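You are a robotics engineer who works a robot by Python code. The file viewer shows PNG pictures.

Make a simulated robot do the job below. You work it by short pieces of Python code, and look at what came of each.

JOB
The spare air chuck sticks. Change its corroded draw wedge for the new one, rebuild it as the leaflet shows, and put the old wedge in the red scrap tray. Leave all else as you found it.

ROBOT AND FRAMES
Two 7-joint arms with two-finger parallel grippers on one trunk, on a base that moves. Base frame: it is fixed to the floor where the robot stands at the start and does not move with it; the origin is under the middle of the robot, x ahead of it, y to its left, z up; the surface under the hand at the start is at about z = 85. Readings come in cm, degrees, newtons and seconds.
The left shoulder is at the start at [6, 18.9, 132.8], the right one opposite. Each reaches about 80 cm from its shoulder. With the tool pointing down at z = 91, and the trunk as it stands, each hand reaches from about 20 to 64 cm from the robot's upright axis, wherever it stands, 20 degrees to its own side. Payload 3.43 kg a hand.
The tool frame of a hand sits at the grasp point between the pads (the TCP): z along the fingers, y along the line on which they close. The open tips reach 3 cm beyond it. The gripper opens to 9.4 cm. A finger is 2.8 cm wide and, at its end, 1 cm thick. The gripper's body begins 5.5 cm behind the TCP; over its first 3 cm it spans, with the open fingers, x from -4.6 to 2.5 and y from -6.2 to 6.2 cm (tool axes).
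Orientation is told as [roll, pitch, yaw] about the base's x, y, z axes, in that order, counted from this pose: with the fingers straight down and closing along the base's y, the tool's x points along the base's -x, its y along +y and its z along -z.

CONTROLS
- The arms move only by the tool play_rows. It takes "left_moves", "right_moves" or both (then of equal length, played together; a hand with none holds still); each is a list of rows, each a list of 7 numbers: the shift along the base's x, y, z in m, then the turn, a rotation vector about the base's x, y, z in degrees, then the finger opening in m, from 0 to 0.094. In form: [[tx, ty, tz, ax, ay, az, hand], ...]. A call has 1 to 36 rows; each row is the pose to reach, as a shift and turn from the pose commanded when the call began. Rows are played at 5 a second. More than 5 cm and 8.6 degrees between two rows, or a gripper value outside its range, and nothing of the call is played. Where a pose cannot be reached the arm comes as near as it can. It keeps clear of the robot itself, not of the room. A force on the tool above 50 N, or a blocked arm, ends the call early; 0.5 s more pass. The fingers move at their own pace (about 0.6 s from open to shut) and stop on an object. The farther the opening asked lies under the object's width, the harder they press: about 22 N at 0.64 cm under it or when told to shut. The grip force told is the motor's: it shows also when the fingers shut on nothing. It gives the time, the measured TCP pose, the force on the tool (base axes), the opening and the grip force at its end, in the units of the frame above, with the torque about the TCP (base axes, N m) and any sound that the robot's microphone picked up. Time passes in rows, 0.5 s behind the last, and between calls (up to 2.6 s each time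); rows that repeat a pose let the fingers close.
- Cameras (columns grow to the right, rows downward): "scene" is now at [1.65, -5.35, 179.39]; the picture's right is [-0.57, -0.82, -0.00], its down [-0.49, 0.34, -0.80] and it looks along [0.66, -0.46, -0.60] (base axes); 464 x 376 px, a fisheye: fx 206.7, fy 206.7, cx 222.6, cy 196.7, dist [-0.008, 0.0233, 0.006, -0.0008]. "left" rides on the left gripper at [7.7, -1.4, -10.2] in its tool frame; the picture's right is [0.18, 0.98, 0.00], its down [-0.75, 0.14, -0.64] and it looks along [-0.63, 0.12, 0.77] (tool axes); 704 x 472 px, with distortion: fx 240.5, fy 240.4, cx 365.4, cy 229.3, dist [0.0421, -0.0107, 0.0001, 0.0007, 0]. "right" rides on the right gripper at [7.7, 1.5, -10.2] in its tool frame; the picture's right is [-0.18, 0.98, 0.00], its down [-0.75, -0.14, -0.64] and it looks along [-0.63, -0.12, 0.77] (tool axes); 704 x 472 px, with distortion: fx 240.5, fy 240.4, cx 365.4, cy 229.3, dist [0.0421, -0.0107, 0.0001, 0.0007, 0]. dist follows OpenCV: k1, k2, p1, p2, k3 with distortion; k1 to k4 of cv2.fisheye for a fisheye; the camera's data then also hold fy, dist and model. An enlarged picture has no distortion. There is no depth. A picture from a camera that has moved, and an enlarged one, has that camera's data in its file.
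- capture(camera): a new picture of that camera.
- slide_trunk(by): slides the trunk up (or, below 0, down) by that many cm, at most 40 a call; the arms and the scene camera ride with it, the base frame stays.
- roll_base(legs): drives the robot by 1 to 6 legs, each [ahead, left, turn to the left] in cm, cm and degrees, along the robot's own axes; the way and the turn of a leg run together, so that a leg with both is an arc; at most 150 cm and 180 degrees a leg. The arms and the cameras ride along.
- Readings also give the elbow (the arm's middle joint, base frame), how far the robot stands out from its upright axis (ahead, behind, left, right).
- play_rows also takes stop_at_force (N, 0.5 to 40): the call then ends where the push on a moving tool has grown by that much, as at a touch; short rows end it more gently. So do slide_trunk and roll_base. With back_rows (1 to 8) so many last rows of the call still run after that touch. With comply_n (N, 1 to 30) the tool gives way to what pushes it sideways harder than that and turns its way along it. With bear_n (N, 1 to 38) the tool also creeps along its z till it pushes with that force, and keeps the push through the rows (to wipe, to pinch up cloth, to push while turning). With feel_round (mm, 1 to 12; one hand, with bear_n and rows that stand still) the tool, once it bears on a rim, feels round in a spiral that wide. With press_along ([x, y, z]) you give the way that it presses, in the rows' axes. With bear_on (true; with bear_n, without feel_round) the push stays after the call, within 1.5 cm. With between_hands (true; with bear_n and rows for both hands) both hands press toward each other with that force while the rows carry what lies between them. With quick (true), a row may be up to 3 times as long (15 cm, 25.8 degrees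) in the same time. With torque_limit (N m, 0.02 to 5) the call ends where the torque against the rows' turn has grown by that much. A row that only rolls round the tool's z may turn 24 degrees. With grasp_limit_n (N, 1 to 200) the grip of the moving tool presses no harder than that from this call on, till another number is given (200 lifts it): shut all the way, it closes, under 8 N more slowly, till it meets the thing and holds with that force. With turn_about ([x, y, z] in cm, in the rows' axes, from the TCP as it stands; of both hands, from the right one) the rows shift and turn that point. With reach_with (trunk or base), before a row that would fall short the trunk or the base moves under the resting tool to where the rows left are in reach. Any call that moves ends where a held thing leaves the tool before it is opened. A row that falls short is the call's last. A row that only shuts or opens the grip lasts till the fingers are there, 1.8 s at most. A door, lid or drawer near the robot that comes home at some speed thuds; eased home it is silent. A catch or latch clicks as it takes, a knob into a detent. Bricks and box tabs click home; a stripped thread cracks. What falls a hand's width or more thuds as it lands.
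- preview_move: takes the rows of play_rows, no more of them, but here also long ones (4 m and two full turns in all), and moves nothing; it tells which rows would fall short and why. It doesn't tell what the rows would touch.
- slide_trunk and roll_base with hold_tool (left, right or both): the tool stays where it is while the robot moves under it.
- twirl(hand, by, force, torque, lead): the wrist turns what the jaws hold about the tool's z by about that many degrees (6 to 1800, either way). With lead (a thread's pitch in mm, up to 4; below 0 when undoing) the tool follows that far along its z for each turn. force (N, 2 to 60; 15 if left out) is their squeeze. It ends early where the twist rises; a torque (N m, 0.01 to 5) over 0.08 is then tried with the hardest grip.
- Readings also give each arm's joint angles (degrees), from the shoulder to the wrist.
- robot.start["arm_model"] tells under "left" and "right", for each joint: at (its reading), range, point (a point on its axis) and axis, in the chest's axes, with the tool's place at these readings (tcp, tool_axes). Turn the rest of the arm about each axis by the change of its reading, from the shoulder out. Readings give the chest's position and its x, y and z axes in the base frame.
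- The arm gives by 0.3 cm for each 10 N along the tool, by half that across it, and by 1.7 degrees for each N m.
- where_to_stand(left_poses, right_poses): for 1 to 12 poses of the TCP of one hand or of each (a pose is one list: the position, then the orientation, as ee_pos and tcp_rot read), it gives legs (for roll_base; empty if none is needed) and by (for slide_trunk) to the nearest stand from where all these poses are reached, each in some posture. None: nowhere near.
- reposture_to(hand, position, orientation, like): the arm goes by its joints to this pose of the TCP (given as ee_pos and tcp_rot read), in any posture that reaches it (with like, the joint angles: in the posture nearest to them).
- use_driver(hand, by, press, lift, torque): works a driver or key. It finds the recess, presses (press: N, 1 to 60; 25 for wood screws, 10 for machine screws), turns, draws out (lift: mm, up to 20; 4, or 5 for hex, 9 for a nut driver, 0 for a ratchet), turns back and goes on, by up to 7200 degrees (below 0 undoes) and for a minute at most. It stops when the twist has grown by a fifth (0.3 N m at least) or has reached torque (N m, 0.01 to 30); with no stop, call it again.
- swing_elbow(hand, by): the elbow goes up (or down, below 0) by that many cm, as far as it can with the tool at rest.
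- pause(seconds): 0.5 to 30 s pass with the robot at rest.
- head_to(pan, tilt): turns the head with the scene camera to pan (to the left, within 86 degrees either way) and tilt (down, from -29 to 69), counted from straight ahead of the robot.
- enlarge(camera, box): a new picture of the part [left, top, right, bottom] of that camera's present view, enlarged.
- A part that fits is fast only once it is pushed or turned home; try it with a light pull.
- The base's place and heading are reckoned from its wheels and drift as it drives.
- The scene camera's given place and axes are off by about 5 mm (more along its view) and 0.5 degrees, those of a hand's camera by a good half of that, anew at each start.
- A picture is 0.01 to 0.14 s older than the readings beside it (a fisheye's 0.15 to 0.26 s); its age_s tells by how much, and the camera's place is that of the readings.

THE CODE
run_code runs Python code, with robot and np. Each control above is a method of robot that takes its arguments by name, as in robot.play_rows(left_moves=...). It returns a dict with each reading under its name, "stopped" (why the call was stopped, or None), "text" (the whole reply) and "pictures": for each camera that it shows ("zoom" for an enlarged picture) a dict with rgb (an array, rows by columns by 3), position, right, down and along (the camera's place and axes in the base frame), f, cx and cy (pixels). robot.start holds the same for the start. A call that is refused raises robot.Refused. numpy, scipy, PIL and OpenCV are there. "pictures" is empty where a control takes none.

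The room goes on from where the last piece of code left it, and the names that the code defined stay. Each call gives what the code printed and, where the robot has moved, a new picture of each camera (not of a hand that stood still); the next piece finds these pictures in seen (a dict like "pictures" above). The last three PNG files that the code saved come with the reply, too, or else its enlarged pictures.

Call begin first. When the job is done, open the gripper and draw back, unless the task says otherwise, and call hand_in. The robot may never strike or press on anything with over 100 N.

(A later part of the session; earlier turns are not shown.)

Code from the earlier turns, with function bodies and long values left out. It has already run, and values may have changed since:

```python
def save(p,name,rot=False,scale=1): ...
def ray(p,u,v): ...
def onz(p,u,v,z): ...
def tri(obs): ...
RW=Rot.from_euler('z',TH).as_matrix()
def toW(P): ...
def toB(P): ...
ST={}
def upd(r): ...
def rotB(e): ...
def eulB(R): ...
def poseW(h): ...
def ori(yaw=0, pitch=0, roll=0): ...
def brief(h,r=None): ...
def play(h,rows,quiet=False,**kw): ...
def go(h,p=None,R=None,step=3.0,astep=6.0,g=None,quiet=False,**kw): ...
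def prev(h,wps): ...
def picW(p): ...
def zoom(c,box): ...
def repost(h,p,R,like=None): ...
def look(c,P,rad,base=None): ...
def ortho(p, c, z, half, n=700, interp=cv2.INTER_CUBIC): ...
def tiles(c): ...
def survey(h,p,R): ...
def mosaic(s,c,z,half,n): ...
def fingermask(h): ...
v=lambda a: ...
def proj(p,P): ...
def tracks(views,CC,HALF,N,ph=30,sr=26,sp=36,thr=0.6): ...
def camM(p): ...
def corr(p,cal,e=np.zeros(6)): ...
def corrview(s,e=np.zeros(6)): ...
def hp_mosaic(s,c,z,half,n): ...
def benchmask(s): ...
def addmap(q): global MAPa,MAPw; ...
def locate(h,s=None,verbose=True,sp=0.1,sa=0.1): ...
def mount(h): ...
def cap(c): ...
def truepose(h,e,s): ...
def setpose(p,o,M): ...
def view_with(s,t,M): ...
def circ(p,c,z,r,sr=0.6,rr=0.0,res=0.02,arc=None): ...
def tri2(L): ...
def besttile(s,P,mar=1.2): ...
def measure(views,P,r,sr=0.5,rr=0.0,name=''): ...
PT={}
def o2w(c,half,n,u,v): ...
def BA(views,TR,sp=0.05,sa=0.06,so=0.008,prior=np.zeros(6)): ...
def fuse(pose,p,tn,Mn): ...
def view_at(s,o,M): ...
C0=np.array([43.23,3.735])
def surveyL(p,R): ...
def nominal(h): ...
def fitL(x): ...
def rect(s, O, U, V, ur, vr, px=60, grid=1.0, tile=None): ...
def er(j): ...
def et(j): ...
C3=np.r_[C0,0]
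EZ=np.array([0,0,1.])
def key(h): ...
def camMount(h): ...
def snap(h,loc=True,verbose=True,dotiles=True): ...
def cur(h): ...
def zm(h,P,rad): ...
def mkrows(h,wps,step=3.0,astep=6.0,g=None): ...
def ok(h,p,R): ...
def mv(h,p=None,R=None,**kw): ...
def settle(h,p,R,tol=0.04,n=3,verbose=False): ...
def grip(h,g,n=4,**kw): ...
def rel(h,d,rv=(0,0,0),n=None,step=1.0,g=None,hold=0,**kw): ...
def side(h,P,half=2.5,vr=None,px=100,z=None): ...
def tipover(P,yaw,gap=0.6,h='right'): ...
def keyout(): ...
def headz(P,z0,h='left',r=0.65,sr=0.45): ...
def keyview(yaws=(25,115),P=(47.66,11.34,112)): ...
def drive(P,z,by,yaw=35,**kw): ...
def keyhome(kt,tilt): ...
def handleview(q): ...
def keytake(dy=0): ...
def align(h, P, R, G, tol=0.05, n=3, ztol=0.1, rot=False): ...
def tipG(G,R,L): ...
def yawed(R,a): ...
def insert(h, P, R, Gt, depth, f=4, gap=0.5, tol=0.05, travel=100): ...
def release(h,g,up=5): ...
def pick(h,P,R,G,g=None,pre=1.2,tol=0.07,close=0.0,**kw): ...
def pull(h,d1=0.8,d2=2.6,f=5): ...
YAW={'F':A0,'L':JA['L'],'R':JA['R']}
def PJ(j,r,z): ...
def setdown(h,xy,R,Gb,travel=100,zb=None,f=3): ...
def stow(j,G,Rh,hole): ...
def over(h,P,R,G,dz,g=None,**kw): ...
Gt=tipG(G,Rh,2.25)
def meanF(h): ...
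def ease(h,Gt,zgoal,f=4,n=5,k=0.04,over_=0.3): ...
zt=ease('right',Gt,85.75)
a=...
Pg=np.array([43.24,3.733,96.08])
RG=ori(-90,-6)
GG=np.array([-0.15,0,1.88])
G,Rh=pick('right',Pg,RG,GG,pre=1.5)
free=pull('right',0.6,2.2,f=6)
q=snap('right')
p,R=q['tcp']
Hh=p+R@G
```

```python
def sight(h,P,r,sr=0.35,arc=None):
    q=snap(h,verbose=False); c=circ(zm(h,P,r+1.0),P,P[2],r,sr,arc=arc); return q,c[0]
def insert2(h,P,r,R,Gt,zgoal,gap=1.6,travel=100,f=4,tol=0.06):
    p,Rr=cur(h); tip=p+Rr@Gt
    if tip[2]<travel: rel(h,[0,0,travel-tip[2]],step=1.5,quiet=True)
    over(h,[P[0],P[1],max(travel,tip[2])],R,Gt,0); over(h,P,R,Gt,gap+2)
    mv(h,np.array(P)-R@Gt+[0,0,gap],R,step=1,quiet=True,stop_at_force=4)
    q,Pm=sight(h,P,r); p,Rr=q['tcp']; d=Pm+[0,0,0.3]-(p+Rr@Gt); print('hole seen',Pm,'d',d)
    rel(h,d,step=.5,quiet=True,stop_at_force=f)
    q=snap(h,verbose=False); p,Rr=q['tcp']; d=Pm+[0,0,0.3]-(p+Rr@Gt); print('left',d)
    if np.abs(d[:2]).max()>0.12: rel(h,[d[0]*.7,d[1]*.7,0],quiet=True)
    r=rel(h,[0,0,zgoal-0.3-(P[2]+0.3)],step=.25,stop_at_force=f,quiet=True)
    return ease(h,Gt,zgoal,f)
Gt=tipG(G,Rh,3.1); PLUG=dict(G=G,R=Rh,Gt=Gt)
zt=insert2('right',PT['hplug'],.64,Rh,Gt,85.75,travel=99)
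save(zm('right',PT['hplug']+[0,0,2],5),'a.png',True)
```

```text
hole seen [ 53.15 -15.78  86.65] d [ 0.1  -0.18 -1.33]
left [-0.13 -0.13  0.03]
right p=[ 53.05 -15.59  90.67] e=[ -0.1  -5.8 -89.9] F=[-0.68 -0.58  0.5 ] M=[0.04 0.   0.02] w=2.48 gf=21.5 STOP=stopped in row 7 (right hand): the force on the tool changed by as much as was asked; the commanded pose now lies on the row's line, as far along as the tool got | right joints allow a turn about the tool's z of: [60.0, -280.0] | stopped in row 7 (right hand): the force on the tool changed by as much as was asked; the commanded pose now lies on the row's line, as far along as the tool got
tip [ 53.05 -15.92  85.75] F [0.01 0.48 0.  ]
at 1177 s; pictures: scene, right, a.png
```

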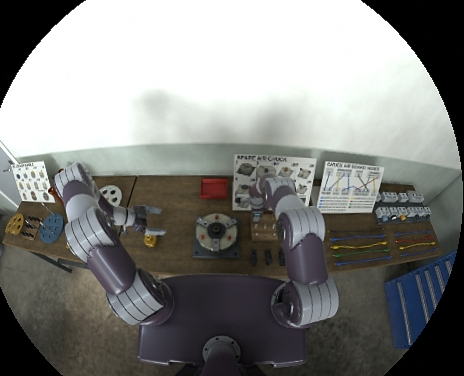

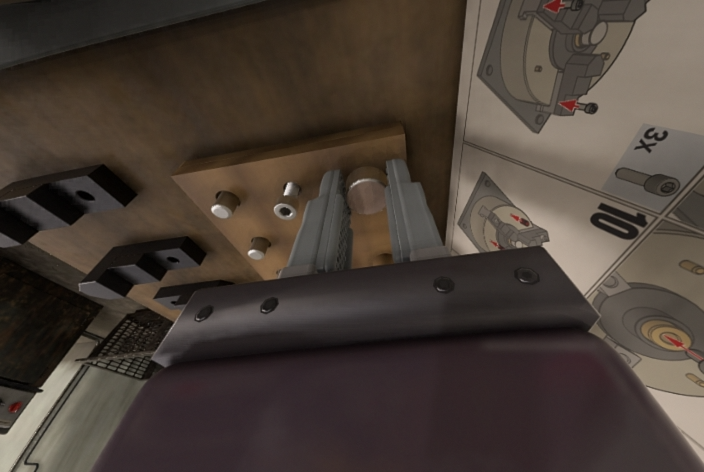

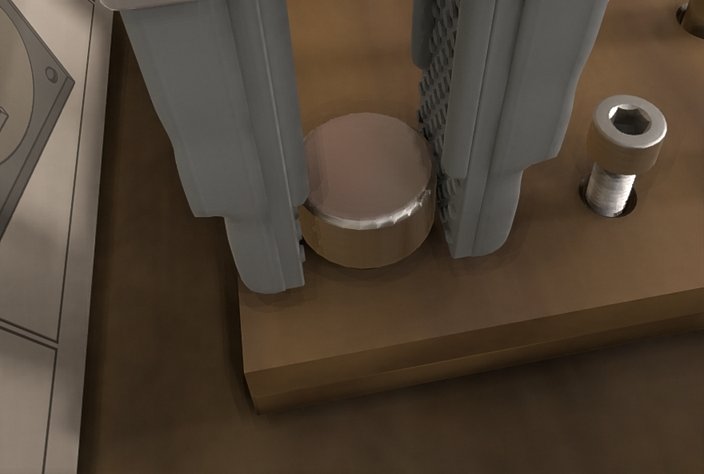

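```python
PLUG['put']=cur('right')
release('right',0.036,3); a=zm('right',PT['hplug']+[0,0,2],5); rel('right',[-2,2,12],step=3,quiet=True)
Pc=np.array([43.235,3.735,94.05]); RC=ori(0); GC=np.array([0,0,1.93])
over('right',Pc,RC,GC,8,g=0.058)
q=snap('right'); print(circ(zm('right',Pc,3),Pc,94.05,2.05,.3,.1))
G,Rh=pick('right',Pc,RC,GC,pre=1.5)
free=pull('right',0.8,2.4,f=8); print(free)
q=snap('right'); p,R=q['tcp']; Hh=p+R@G; print('top now',Hh)
snap('left',verbose=False)
save(a,'a.png',True); save(side('left',Hh,5.5,(90,99),100),'b.png')
```

```text
locate n 275 e [0.   0.05 0.05 0.01 0.03 0.05] sd [0.   0.   0.   0.   0.01 0.  ] res 0.003
right true [ 43.39   3.61 104.11] [-0.26  0.19 -0.04] read [ 43.36   3.48 104.12]
(array([43.25,  3.75, 94.05]), np.float64(2.0992526791009114), np.float64(0.3653132285846576))
  off [ 0.02  0.15 -0.08] [-0.11  0.04  0.13]
  off [-0.16 -0.04  0.02] [-0.15  0.12  0.11]
  off [0.11 0.09 0.03] [-0.11  0.08  0.11]
  off [ 0.13  0.01 -0.03] [-0.12  0.18  0.08]
  off [ 0.14  0.02 -0.03] [-0.08  0.06  0.13]
  off [ 0.01  0.03 -0.02] [-0.01  0.03  0.2 ]
right p=[43.4   3.76 95.99] e=[-0.2  0.2 -0.2] F=[ 0.9  -0.29  2.1 ] M=[ 0.17  0.04 -0.01] w=4.18 gf=22.2 | left_mean force: [0.1, -0.02, -0.13] | right_mean force: [-0.82, 0.18, 3.0] | right joints allow a turn about the tool's z of: [140.0, -200.0]
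G [ 0.18 -0.    1.98]
right p=[43.35  3.73 96.66] e=[-0.2  0.1 -0.2] F=[-0.19 -0.05 -3.5 ] M=[-0.03 -0.01 -0.01] w=4.18 gf=21.7 | right joints allow a turn about the tool's z of: [140.0, -200.0]
right p=[43.29  3.81 99.07] e=[-0.2  0.2 -0.2] F=[-0.53 -0.75 -3.4 ] M=[ 0.01 -0.02  0.  ] w=4.18 gf=22.0 | right joints allow a turn about the tool's z of: [140.0, -200.0]
True
locate n 175 e [ 0.01  0.01  0.05  0.08  0.03 -0.06] sd [0.   0.01 0.   0.   0.01 0.  ] res 0.003
right true [43.36  3.76 99.08] [-0.08  0.15 -0.24] read [43.29  3.81 99.07]
top now [43.17  3.76 97.1 ]
side U [-0.97 -0.24  0.  ]
at 1194 s; pictures: scene, right, a.png, b.png
```

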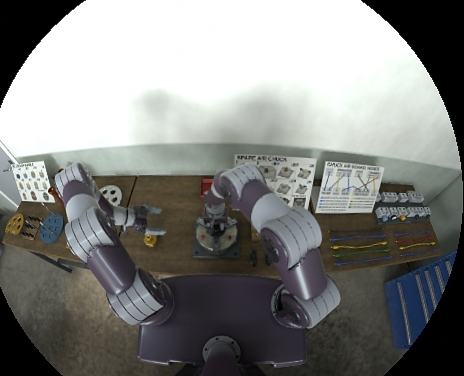

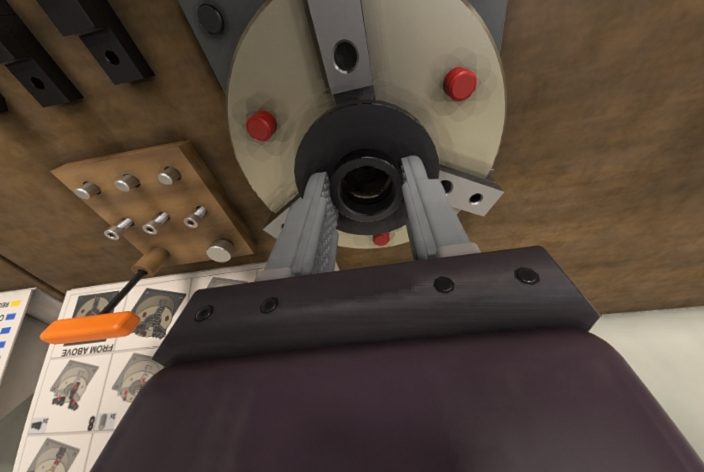

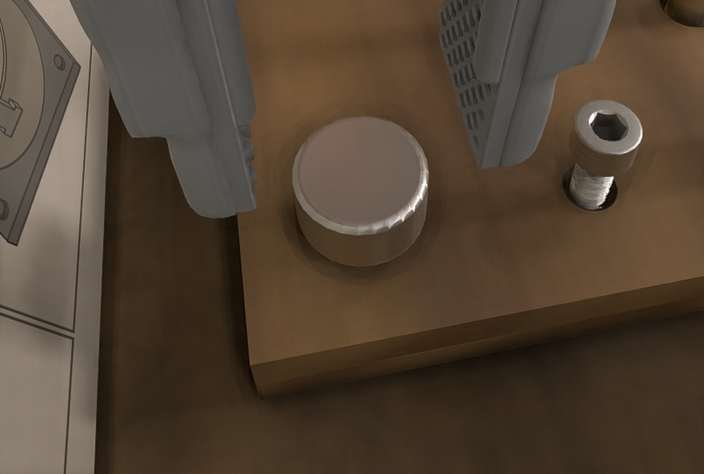

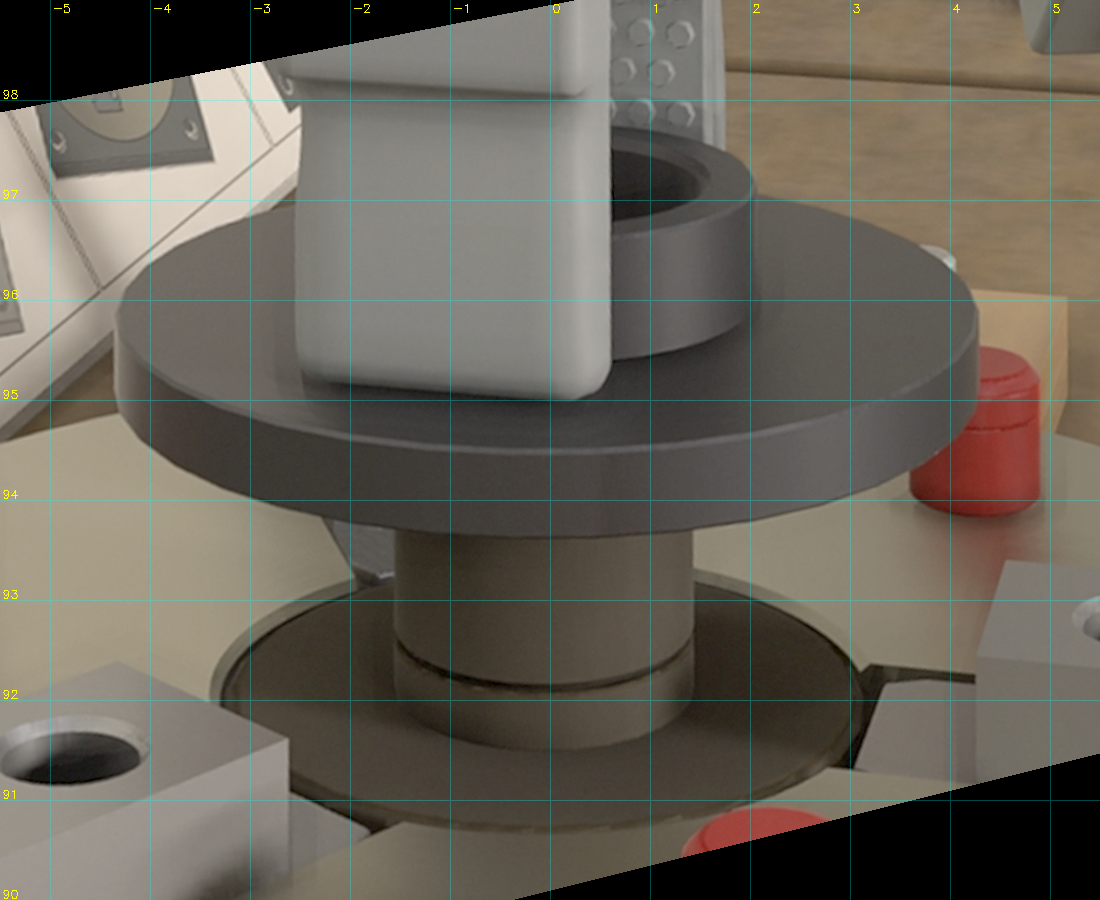

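```python
COV=dict(G=G,R=Rh,Gb=tipG(G,Rh,1.95))
p,Rr,r=setdown('right',(41.5,-35.5),Rh,COV['Gb'],travel=99); COV['put']=(p,Rr)
assert r.get('stopped')
release('right',0.058,4); a=zm('right',[41.5,-35.5,86],6); rel('right',[0,0,12],step=3,quiet=True)
V3=[]
for p,R in (([41,4,104],ori(0)),([43,2,104],ori(90))):
    mv('right',p,R,g=0.094,astep=8,quiet=True); q=snap('right',verbose=False); q['ch']=zm('right',[*C0,92],7); V3.append(q)
save(a,'a.png',True)
save(np.hstack([rect(q['ch'],[*C0,92.1],[0,-1,0],[1,0,0],(-6,6),(-6,6),58) for q in V3]),'b.png')
```

```text
right p=[ 41.63 -35.47  88.79] e=[ 0.   0.2 -0.2] F=[ 0.32 -0.85 -3.8 ] M=[ 0.02  0.01 -0.02] w=4.18 gf=22.0 STOP=stopped in row 6 (right hand): the force on the tool changed by as much as was asked; the commanded pose now lies on the row's line, as far along as the tool got | right joints allow a turn about the tool's z of: [190.0, -140.0] | stopped in row 6 (right hand): the force on the tool changed by as much as was asked; the commanded pose now lies on the row's line, as far along as the tool got
bottom at [ 41.52 -35.36  84.86] [ 0.04  0.19 -0.19]
at 1216 s; pictures: scene, right, a.png, b.png
```

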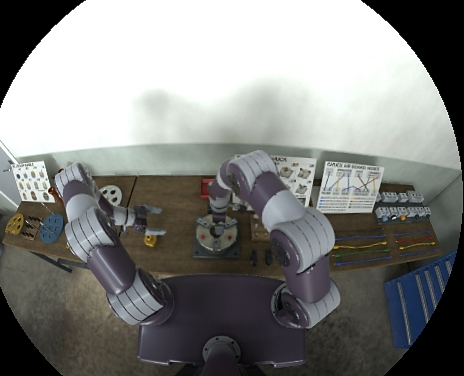

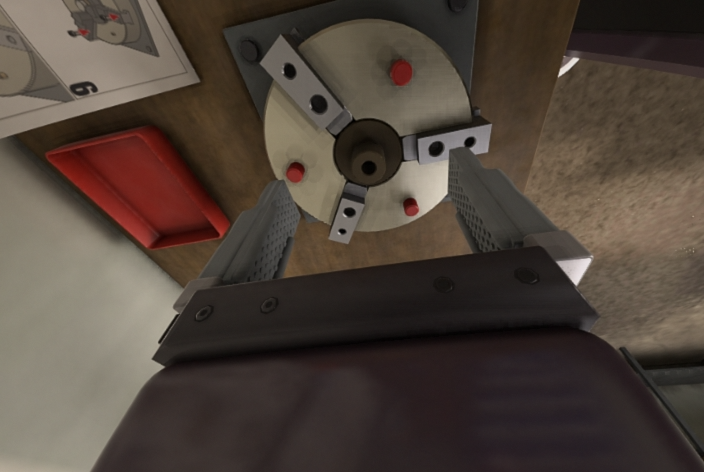

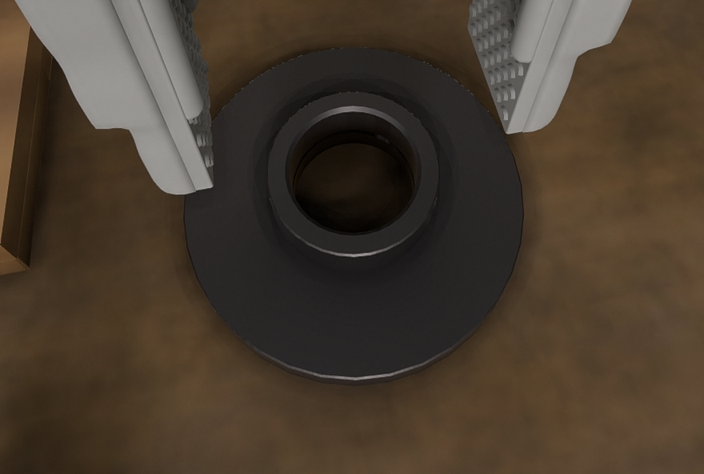

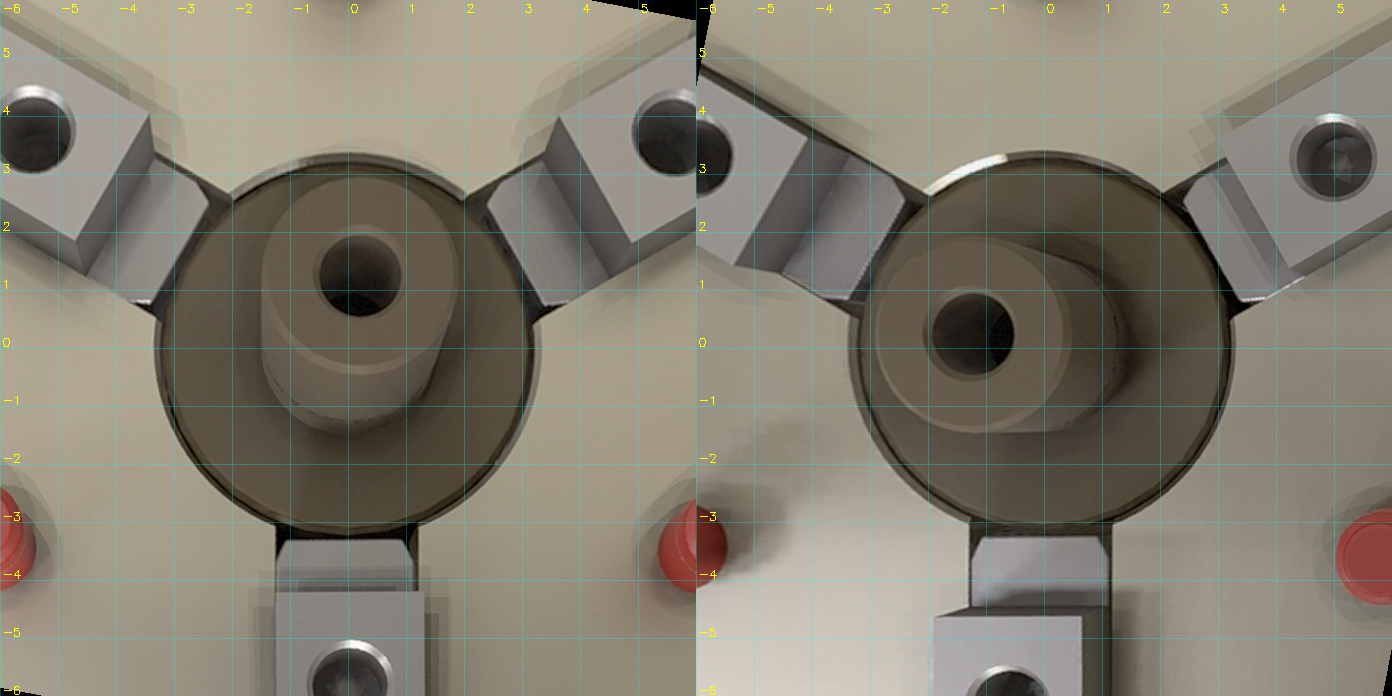

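```python
GM=np.array([0,0,2.0]); MJ={}
def slide(j,d,f=10):
    r=rel('right',er(j)*d,step=.25,stop_at_force=f); print('   meanF',meanF('right')); return r
j='F'; Pm=PJ(j,7.5,93.4)
over('right',Pm,ori(YAW[j]),GM,6,g=0.042)
G,Rh=pick('right',Pm,ori(YAW[j]),GM,pre=1.5)
r=slide(j,2.0)
q=snap('right'); p,R=q['tcp']; print('moved',(p+R@G-Pm)@er(j))
save(rect(zm('left',PJ('F',7,92),7),C3-1.3*et('F'),er('F'),EZ,(1,14),(88,96),70),'a.png')
```

```text
off [ 0.14  0.06 -0.01] [0.07 0.21 0.23]
  off [ 0.07 -0.02  0.  ] [0.15 0.09 0.15]
  off [ 0.   -0.02  0.  ] [0.15 0.11 0.15]
right p=[35.64  3.8  95.47] e=[-0.2 -0.1 -0.3] F=[-1.26  0.1   2.5 ] M=[ 0.07 -0.    0.08] w=2.36 gf=21.9 | left_mean force: [-0.06, -0.1, 0.18] | right_mean force: [-0.19, -0.03, 1.73] | right joints allow a turn about the tool's z of: [130.0, -210.0]
G [-0.01 -0.02  2.02]
right p=[34.52  3.85 95.36] e=[-0.2 -0.  -0.3] F=[-0.7   0.34 -0.9 ] M=[ 0.09 -0.02  0.02] w=2.36 gf=22.3 STOP=stopped in row 6 (right hand): the force on the tool changed by as much as was asked; the commanded pose now lies on the row's line, as far along as the tool got | right joints allow a turn about the tool's z of: [130.0, -210.0] | stopped in row 6 (right hand): the force on the tool changed by as much as was asked; the commanded pose now lies on the row's line, as far along as the tool got
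   meanF [-0.81  0.15  0.06]
locate n 127 e [-0.03  0.01  0.04 -0.   -0.    0.02] sd [0.   0.01 0.   0.01 0.01 0.  ] res 0.004
right true [34.66  3.79 95.42] [-0.15 -0.06 -0.37] read [34.55  3.84 95.36]
moved 1.0581422805597427
at 1227 s; pictures: scene, right, a.png
```

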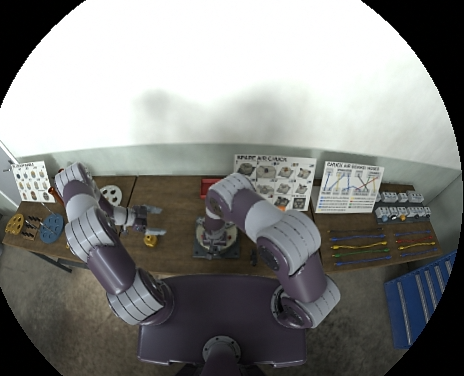

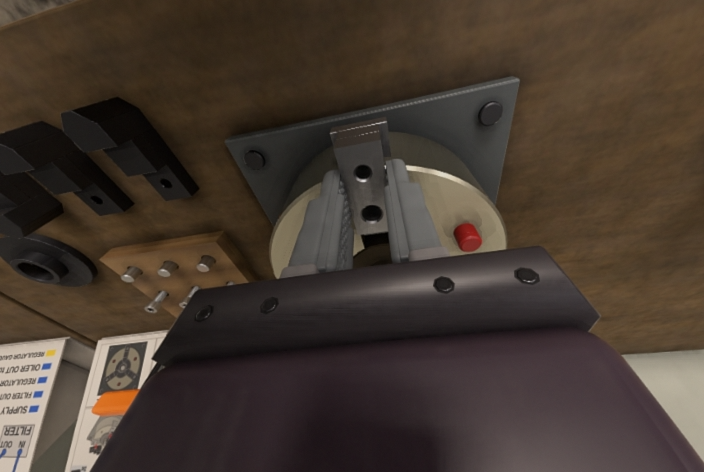

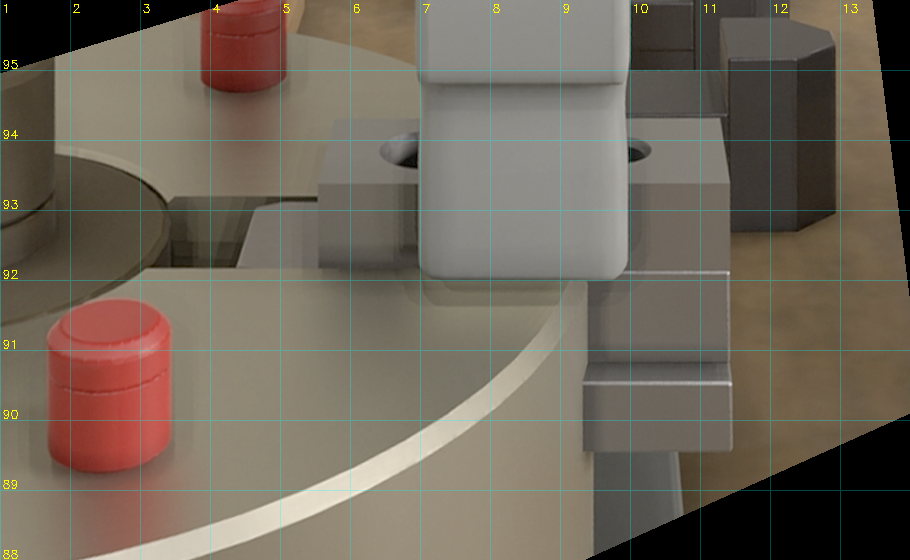

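```python
for i in range(4):
    r=rel('right',er('F')*0.25,stop_at_force=12,quiet=True,hold=2); F=meanF('right'); print(cur('right')[0],F,np.array(ST['right_moment'])@RW)
    if r.get('stopped'): break
q=snap('right'); p,R=q['tcp']; print('moved',(p+R@G-Pm)@er(j))
save(rect(zm('left',PJ('F',7,92),7),C3-1.2*et('F'),er('F'),EZ,(1,14),(88,96),70),'a.png')
```

```text
[34.55  3.79 95.37] [ 1.22  0.12 -0.09] [ 0.08 -0.03  0.  ]
[34.13  3.76 95.3 ] [1.08 0.28 0.25] [ 0.06  0.05 -0.01]
[33.99  3.72 95.41] [1.1  0.5  0.11] [ 0.05 -0.05 -0.02]
[33.95  3.76 95.52] [ 0.33 -0.65  0.09] [ 0.05 -0.05  0.  ]
locate n 132 e [-0.09 -0.03 -0.02  0.1  -0.06  0.06] sd [0.01 0.01 0.   0.01 0.01 0.  ] res 0.004
right true [33.81  3.77 95.42] [-0.12 -0.07 -0.41] read [33.95  3.76 95.52]
moved 1.9062718441587772
at 1232 s; pictures: scene, right, a.png
```

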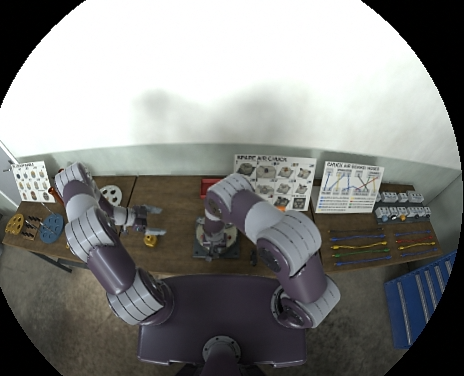

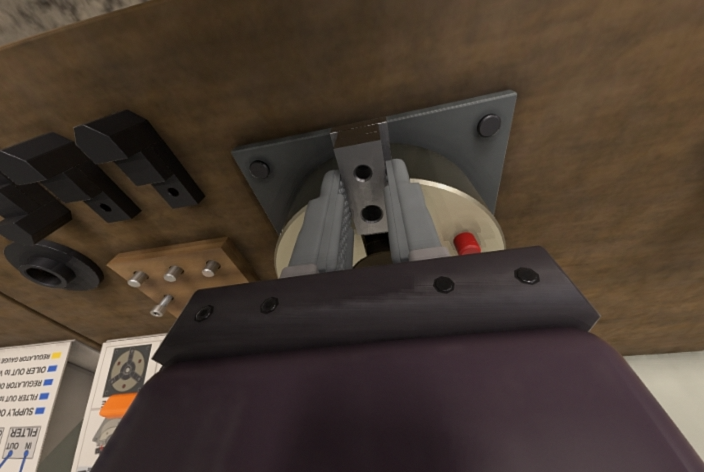

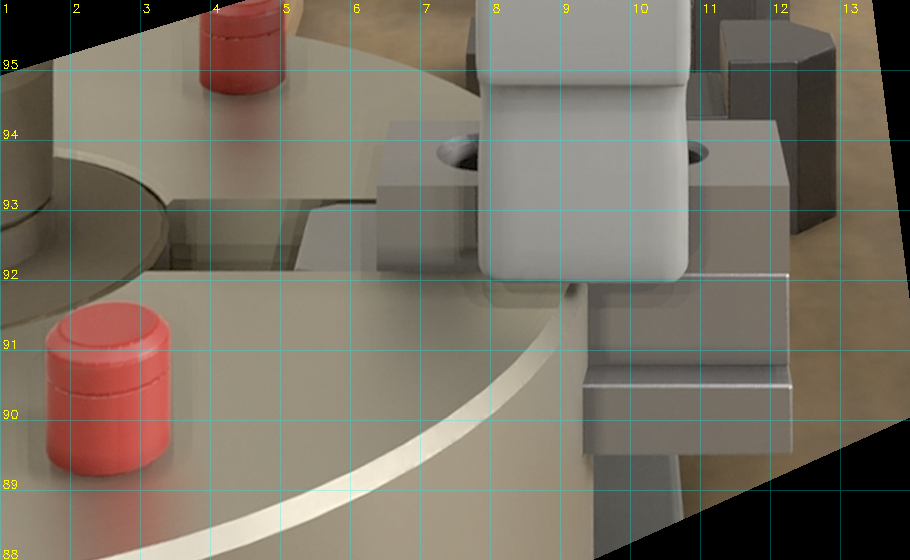

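```python
def slide(j,d,n=None,f=12):
    n=n or int(round(abs(d)/.3)); 
    for i in range(n):
        r=rel('right',er(j)*d/n,stop_at_force=f,quiet=True,hold=2); F=np.array(r.get('right_mean force',r['right_force']))@RW
        print('  ',round((cur('right')[0]-C3)@er(j),2),'Fr,Ft,Fz',np.array([F@er(j),F@et(j),F[2]]))
        c=et(j)*np.clip(F@et(j)*.012,-.08,.08)*(abs(F@et(j))>3)+EZ*np.clip(F[2]*.02,-.1,.1)*(abs(F[2])>3)
        if c.any(): rel('right',c,quiet=True)
release('right',0.042,4)
for j in 'RL':
    Pm=PJ(j,7.5,93.4); rel('right',[0,0,3],step=1.5,quiet=True)
    over('right',Pm,ori(YAW[j]),GM,7,g=0.042)
    G,Rh=pick('right',Pm,ori(YAW[j]),GM,pre=1.5)
    slide(j,1.9)
    q=snap('right',verbose=False); p,R=q['tcp']; print('moved',(p+R@G-Pm)@er(j))
    release('right',0.042,4)
rel('right',[0,0,3],step=1.5,quiet=True)
mv('right',[41,4,105],ori(0),g=0.094,quiet=True); q=snap('right')
save(rect(zm('right',[*C0,93],13),[*C0,93.4],[0,-1,0],[1,0,0],(-13,13),(-13,13),36),'a.png')
```

```text
off [ 0.01 -0.07  0.04] [ 0.09  0.02 -0.31]
  off [ 0.01 -0.05  0.  ] [ 0.11  0.07 -0.3 ]
right p=[46.86 -2.7  95.38] e=[  0.2  -0.3 -59.8] F=[-0.03  0.92  1.  ] M=[-0.04 -0.03  0.05] w=2.43 gf=22.2 | left_mean force: [0.0, 0.04, -0.11] | right_mean force: [0.07, 0.45, 0.28] | right joints allow a turn about the tool's z of: [90.0, -250.0]
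G [-0.07 -0.04  2.02]
   7.64 Fr,Ft,Fz [-0.89 -0.4   0.66]
   7.93 Fr,Ft,Fz [-0.72 -0.07  0.13]
   8.37 Fr,Ft,Fz [-2.1  -1.01  0.57]
   8.71 Fr,Ft,Fz [-1.51 -1.72  0.5 ]
   8.95 Fr,Ft,Fz [-0.99 -0.27  0.95]
   9.39 Fr,Ft,Fz [-1.16 -0.26  0.74]
moved 1.8771968362178295
  off [-0.07  0.08  0.2 ] [-0.2  -0.02  0.05]
  off [-0.08 -0.02  0.  ] [-0.25  0.07  0.06]
  off [-0.03 -0.07 -0.12] [-0.26  0.08  0.09]
  off [ 0.04 -0.02  0.07] [-0.28  0.11  0.1 ]
right p=[47.   10.25 95.37] e=[-0.1 -0.1 59.7] F=[-0.75 -0.7   1.1 ] M=[-0.14  0.05  0.  ] w=2.42 gf=21.9 | left_mean force: [0.05, 0.04, -0.13] | right_mean force: [-0.25, -0.04, -0.13] | right joints allow a turn about the tool's z of: [190.0, -140.0]
G [ 0.03 -0.04  1.92]
   7.68 Fr,Ft,Fz [-1.3   0.27  1.13]
   7.95 Fr,Ft,Fz [-1.75 -1.94  1.  ]
   8.37 Fr,Ft,Fz [-1.9  -1.39  0.43]
   8.45 Fr,Ft,Fz [-3.28 -2.95  1.46]
   9.01 Fr,Ft,Fz [-0.83 -1.86  0.64]
   9.4 Fr,Ft,Fz [-2.33 -2.54  0.72]
moved 1.7728351612899838
locate n 240 e [-0.01  0.01  0.04  0.03  0.02  0.02] sd [0.   0.   0.   0.   0.01 0.  ] res 0.004
right true [ 40.82   3.97 104.98] [-0.28 -0.01 -0.01] read [ 40.88   3.92 104.9 ]
at 1273 s; pictures: scene, right, a.png
```

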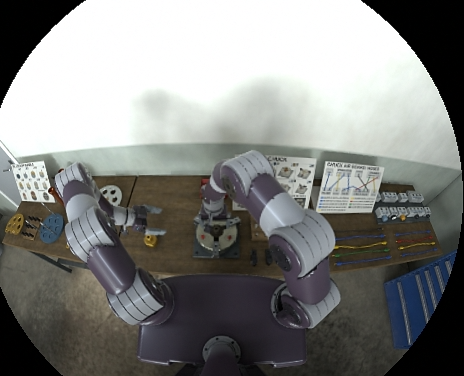

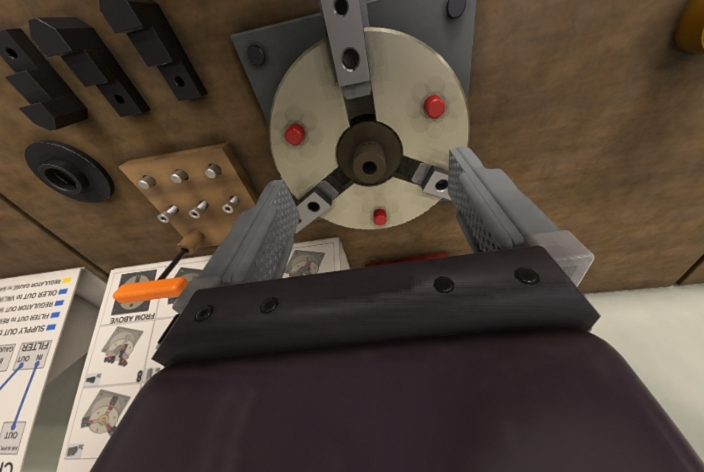

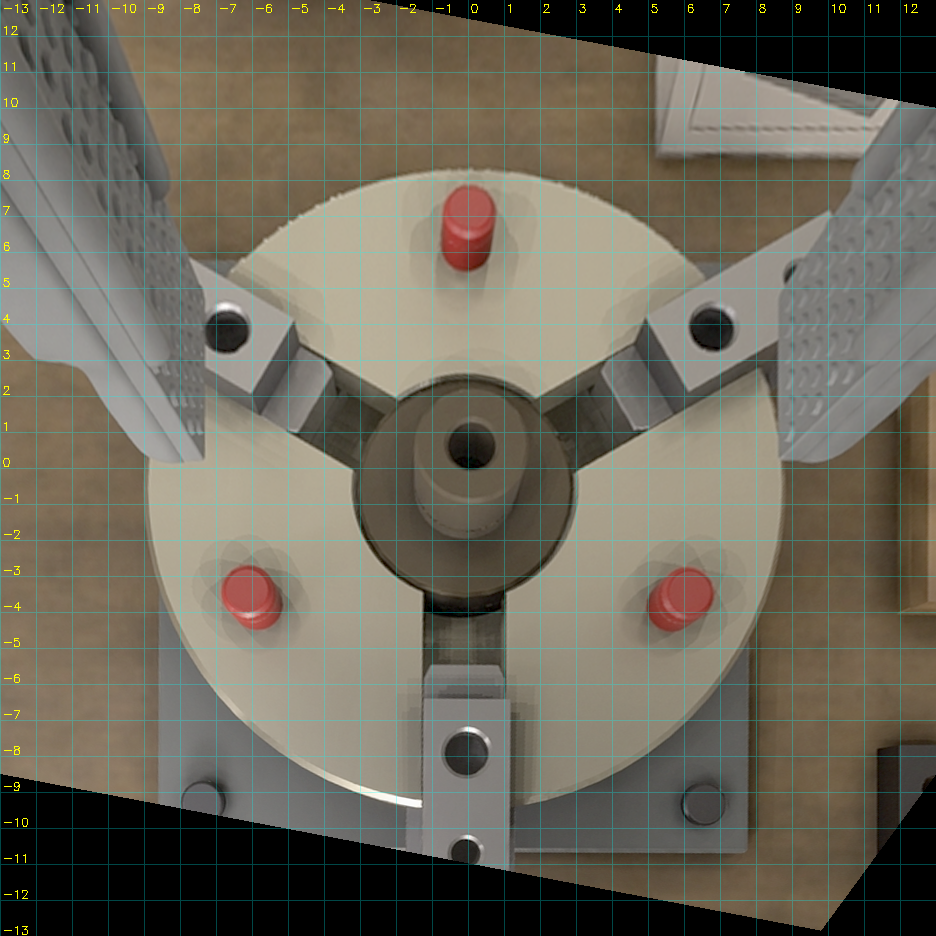

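```python
mv('right',[38,-22,112],ori(0),quiet=True)
OBSR=([39,-20,107],ori(65,-50))
mv('right',*OBSR); print(ST['right_joint angles'])
mv('left',[40,28,110],ori(0),astep=8); print(ST['left_joint angles'])
WV=[]
mv('left',[37,36,103],ori(0),quiet=True); q=snap('left'); WV.append(q)
mv('left',[39,35,103],ori(-70),quiet=True,astep=8); q=snap('left'); WV.append(q)
mv('left',[39,37,103],ori(60),quiet=True,astep=8); q=snap('left'); WV.append(q)
PT['wedge']=measure(WV,[38.77,36.3,91.6],.62,.4,.05,'new wedge bore')
PT['wedgeb']=measure(WV,[38.77,36.3,89.06],3.2,.3,.04,'new wedge shoulder')
save(np.hstack([rect(q,PT['wedge'],[0,-1,0],[1,0,0],(-3,3),(-3,3),70) for q in WV]),'a.png')
```

```text
right p=[ 38.87 -20.   107.06] e=[  0.5 -50.   64.4] F=[-0.53  0.07  0.1 ] M=[-0.01 -0.    0.  ] w=9.4 gf=0.1 | right joints allow a turn about the tool's z of: [350.0, -20.0]
[30.8, 11.0, 90.3, 58.6, 69.2, 54.7, -155.0]
left p=[ 39.85  27.78 110.18] e=[ 0.1  0.1 -0. ] F=[-0.68  0.24 -0.2 ] M=[-0.01  0.03  0.02] w=9.41 gf=0.0 | left joints allow a turn about the tool's z of: [160.0, -180.0]
[14.4, 49.4, -10.5, 126.3, -0.7, 14.8, -13.8]
locate n 185 e [ 0.01  0.14 -0.03 -0.09  0.04 -0.07] sd [0.01 0.01 0.01 0.01 0.01 0.01] res 0.003
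left true [ 37.18  36.2  102.89] [-0.06  0.1  -0.1 ] read [ 37.15  36.12 102.93]
locate n 301 e [ 0.01 -0.02  0.02  0.01  0.02 -0.04] sd [0.   0.01 0.   0.01 0.01 0.  ] res 0.005
left true [ 38.8   34.71 103.03] [ -0.12  -0.05 -70.14] read [ 38.76  34.79 103.02]
locate n 289 e [ 0.03  0.08  0.03  0.04  0.02 -0.01] sd [0.   0.01 0.   0.01 0.01 0.  ] res 0.003
left true [ 38.89  37.05 102.95] [ 0.16 -0.27 60.08] read [ 38.88  37.01 102.91]
new wedge bore [38.782, 36.336, 91.694] r 0.620 [0.01 0.01 0.01]
Traceback (most recent call last):
  File "code76", line 11, in <module>
    PT['wedgeb']=measure(WV,[38.77,36.3,89.06],3.2,.3,.04,'new wedge shoulder')
                 ~~~~~~~^^^^^^^^^^^^^^^^^^^^^^^^^^^^^^^^^^^^^^^^^^^^^^^^^^^^^^^
  File "code22", line 50, in measure
    P,e=tri2(L)
        ~~~~^^^
  File "code22", line 31, in tri2
    X=np.linalg.solve(A,b); e=np.array([np.linalg.norm(M@(X-o)) for M,(o,q) in zip(Ms,L)]); w=1/(1+(e/0.03)**2)
numpy.linalg.LinAlgError: Singular matrix
at 1290 s; pictures: scene, right, left, 2625_zoom.png, 2626_zoom.png, 2627_zoom.png
```

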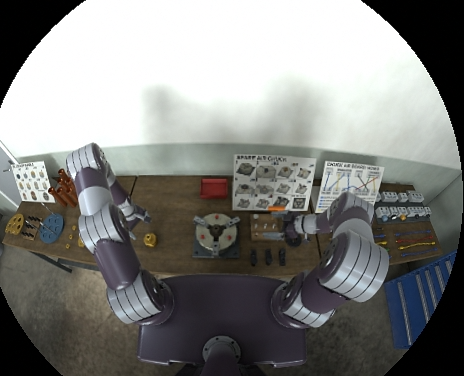

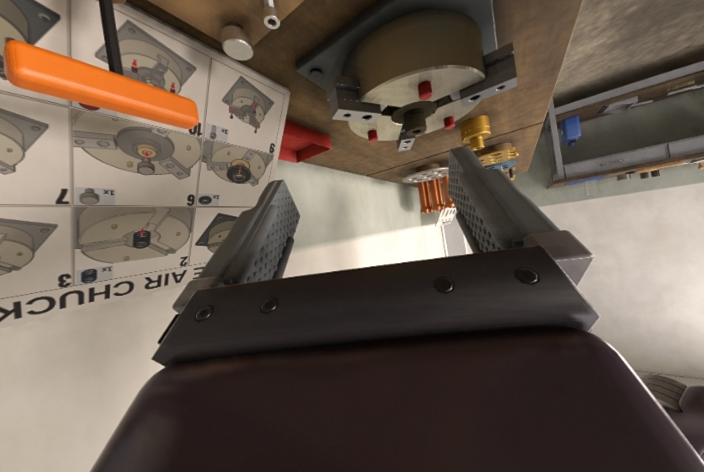

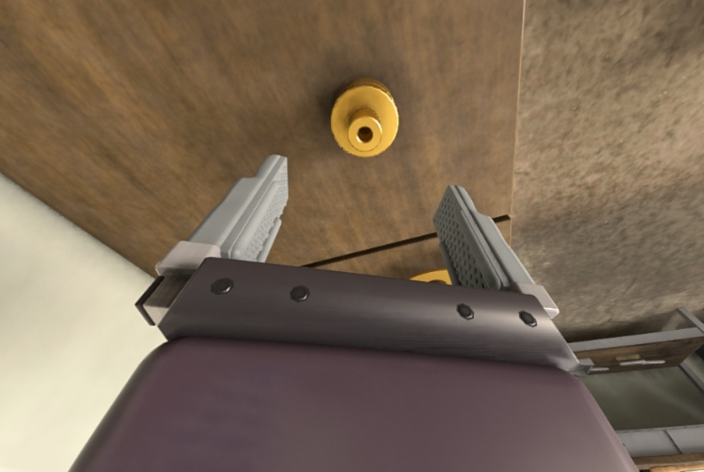

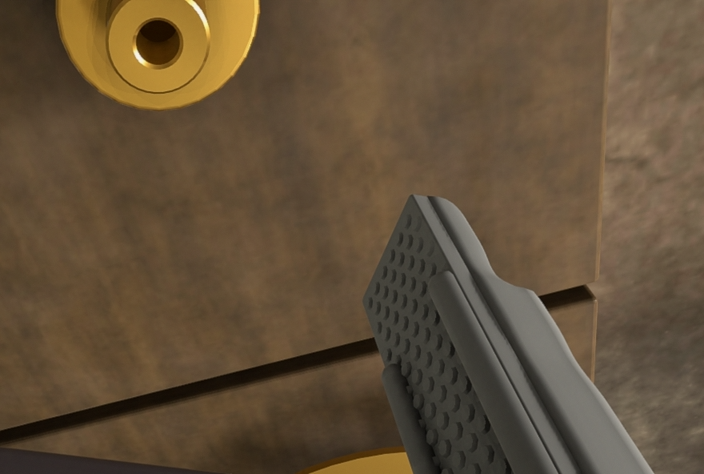

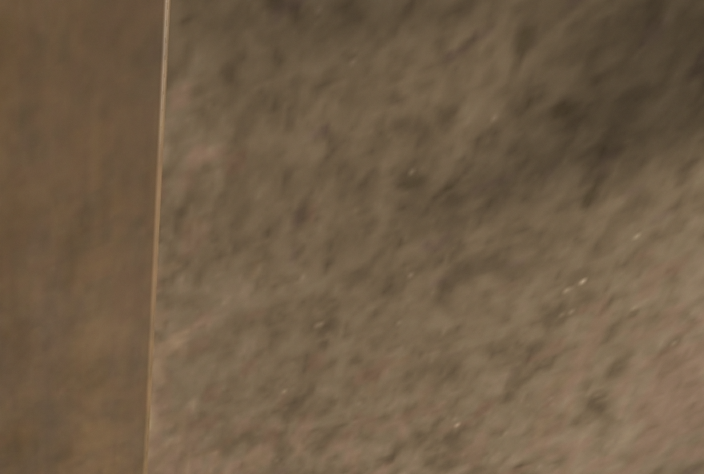

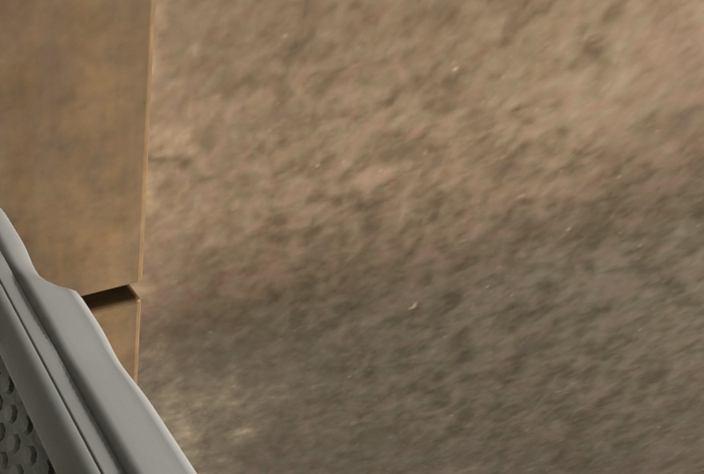

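```python
Pw=np.array([43.235,3.735,94.7]); RWd=ori(0); GW=np.array([0,0,0.8])
mv('left',[40,25,105],ori(0),quiet=True,astep=8,g=0.046)
over('left',Pw,RWd,GW,8)
q=snap('left'); print(circ(zm('left',Pw,2),Pw,94.62,.62,.3))
G,Rh=pick('left',Pw,RWd,GW,pre=2.7)
F0=meanF('left')
for i in range(4):
    r=rel('left',[0,0,.25],stop_at_force=18,quiet=True,hold=2); print(cur('left')[0],meanF('left'),ST['left_grip_width'])
    if r.get('stopped'): break
snap('right',verbose=False)
save(side('right',Pw,5,(90,98),100),'a.png')
```

```text
locate n 186 e [ 0.03  0.09 -0.02 -0.04 -0.02  0.  ] sd [0.01 0.01 0.   0.   0.01 0.01] res 0.004
left true [ 43.17   3.8  103.53] [0.03 0.22 0.11] read [ 43.12   3.77 103.53]
(array([43.24,  3.74, 94.62]), 0.62, np.float64(0.444763997246029))
  off [-0.07  0.09 -0.  ] [-0.15  0.02  0.35]
  off [-0.12 -0.01 -0.1 ] [-0.15  0.06  0.35]
  off [ 0.01  0.04 -0.  ] [-0.13  0.05  0.34]
left p=[43.09  3.76 95.45] e=[ 0.   0.1 -0.4] F=[-0.24  1.79  0.4 ] M=[ 0.04  0.04 -0.03] w=2.99 gf=21.8 | left_mean force: [0.35, 1.61, 0.26] | right_mean force: [0.04, -0.05, -0.04] | left joints allow a turn about the tool's z of: [190.0, -150.0]
G [-0.01 -0.02  0.82]
[43.23  3.85 95.47] [ 0.25  2.34 -3.16] 2.99
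[43.35  3.82 95.52] [ -0.24   2.03 -10.59] 2.99
[43.24  3.68 95.88] [  0.02   2.38 -10.3 ] 2.99
[43.33  3.83 96.18] [ -0.87   0.03 -10.26] 2.99
side U [ 0.96 -0.29  0.  ]
at 1308 s; pictures: scene, left, a.png
```

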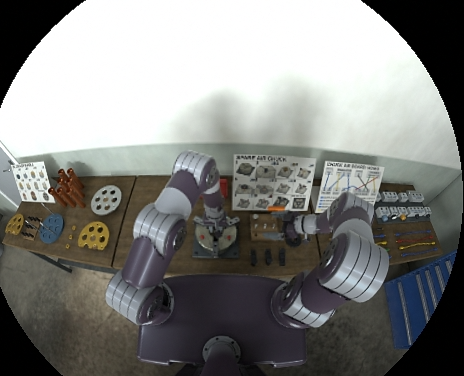

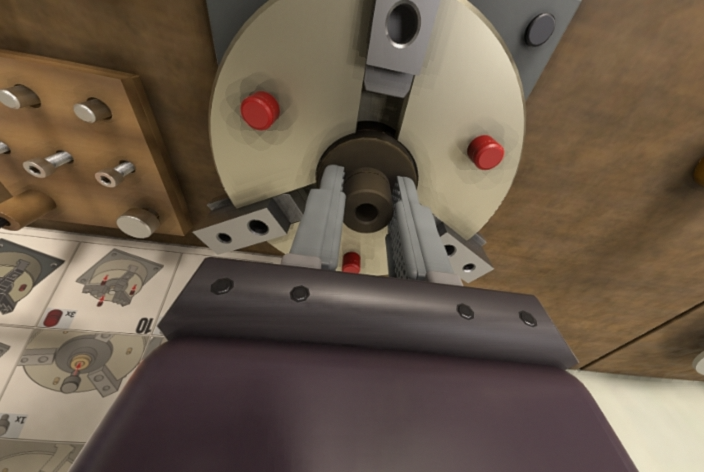

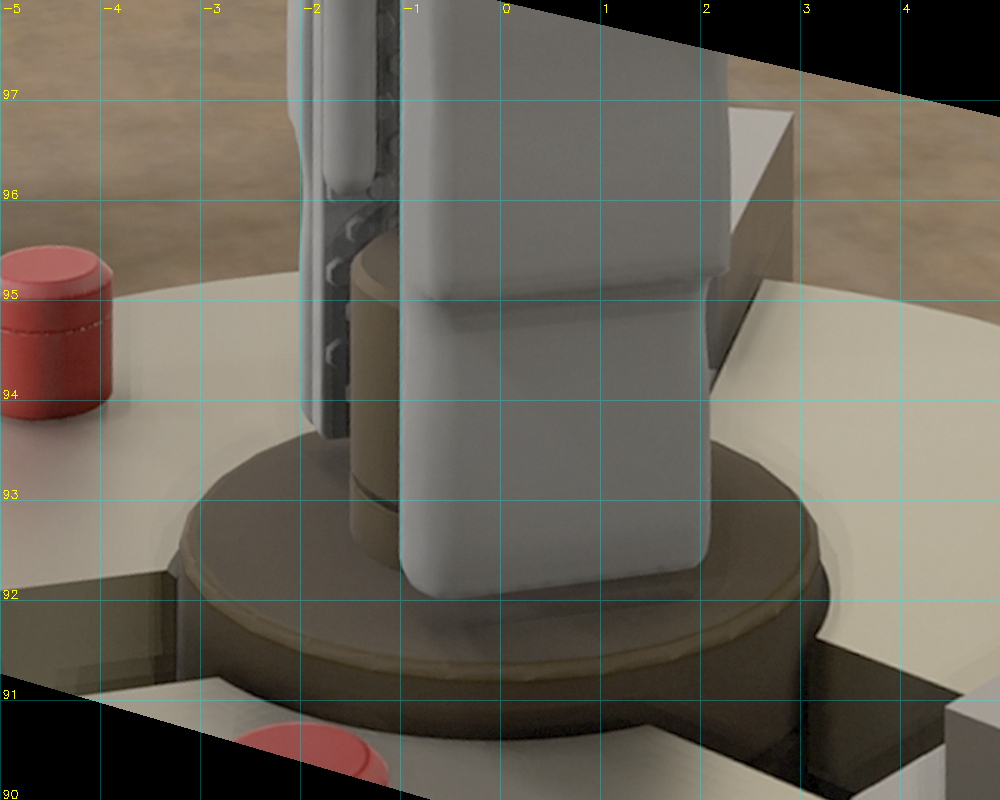

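```python
for i in range(7):
    r=rel('left',[0,0,1.0],step=.33,stop_at_force=8,quiet=True); F=meanF('left'); print(cur('left')[0],F,ST['left_grip_width'])
    if r.get('stopped'): break
    if np.abs(F[:2]).max()>2.5: rel('left',np.r_[np.clip(F[:2]*.02,-.1,.1),0],quiet=True)
snap('right',verbose=False)
save(side('right',Pw,5,(88,102),70),'a.png')
```

```text
[43.17  3.86 97.47] [  0.12   0.96 -10.21] 2.99
[43.21  3.68 98.39] [ -0.12   0.15 -10.32] 2.99
[43.13  3.8  99.53] [ -0.38  -0.21 -10.21] 2.99
[ 43.31   3.67 100.44] [ -0.     0.04 -10.59] 2.99
[ 43.24   3.67 101.56] [ -0.19  -0.16 -10.58] 2.99
[ 43.23   3.64 102.53] [  0.08   0.26 -10.18] 2.99
[ 43.26   3.72 103.46] [  0.14   0.02 -10.3 ] 2.99
side U [ 0.96 -0.29  0.  ]
at 1320 s; pictures: scene, left, a.png
```

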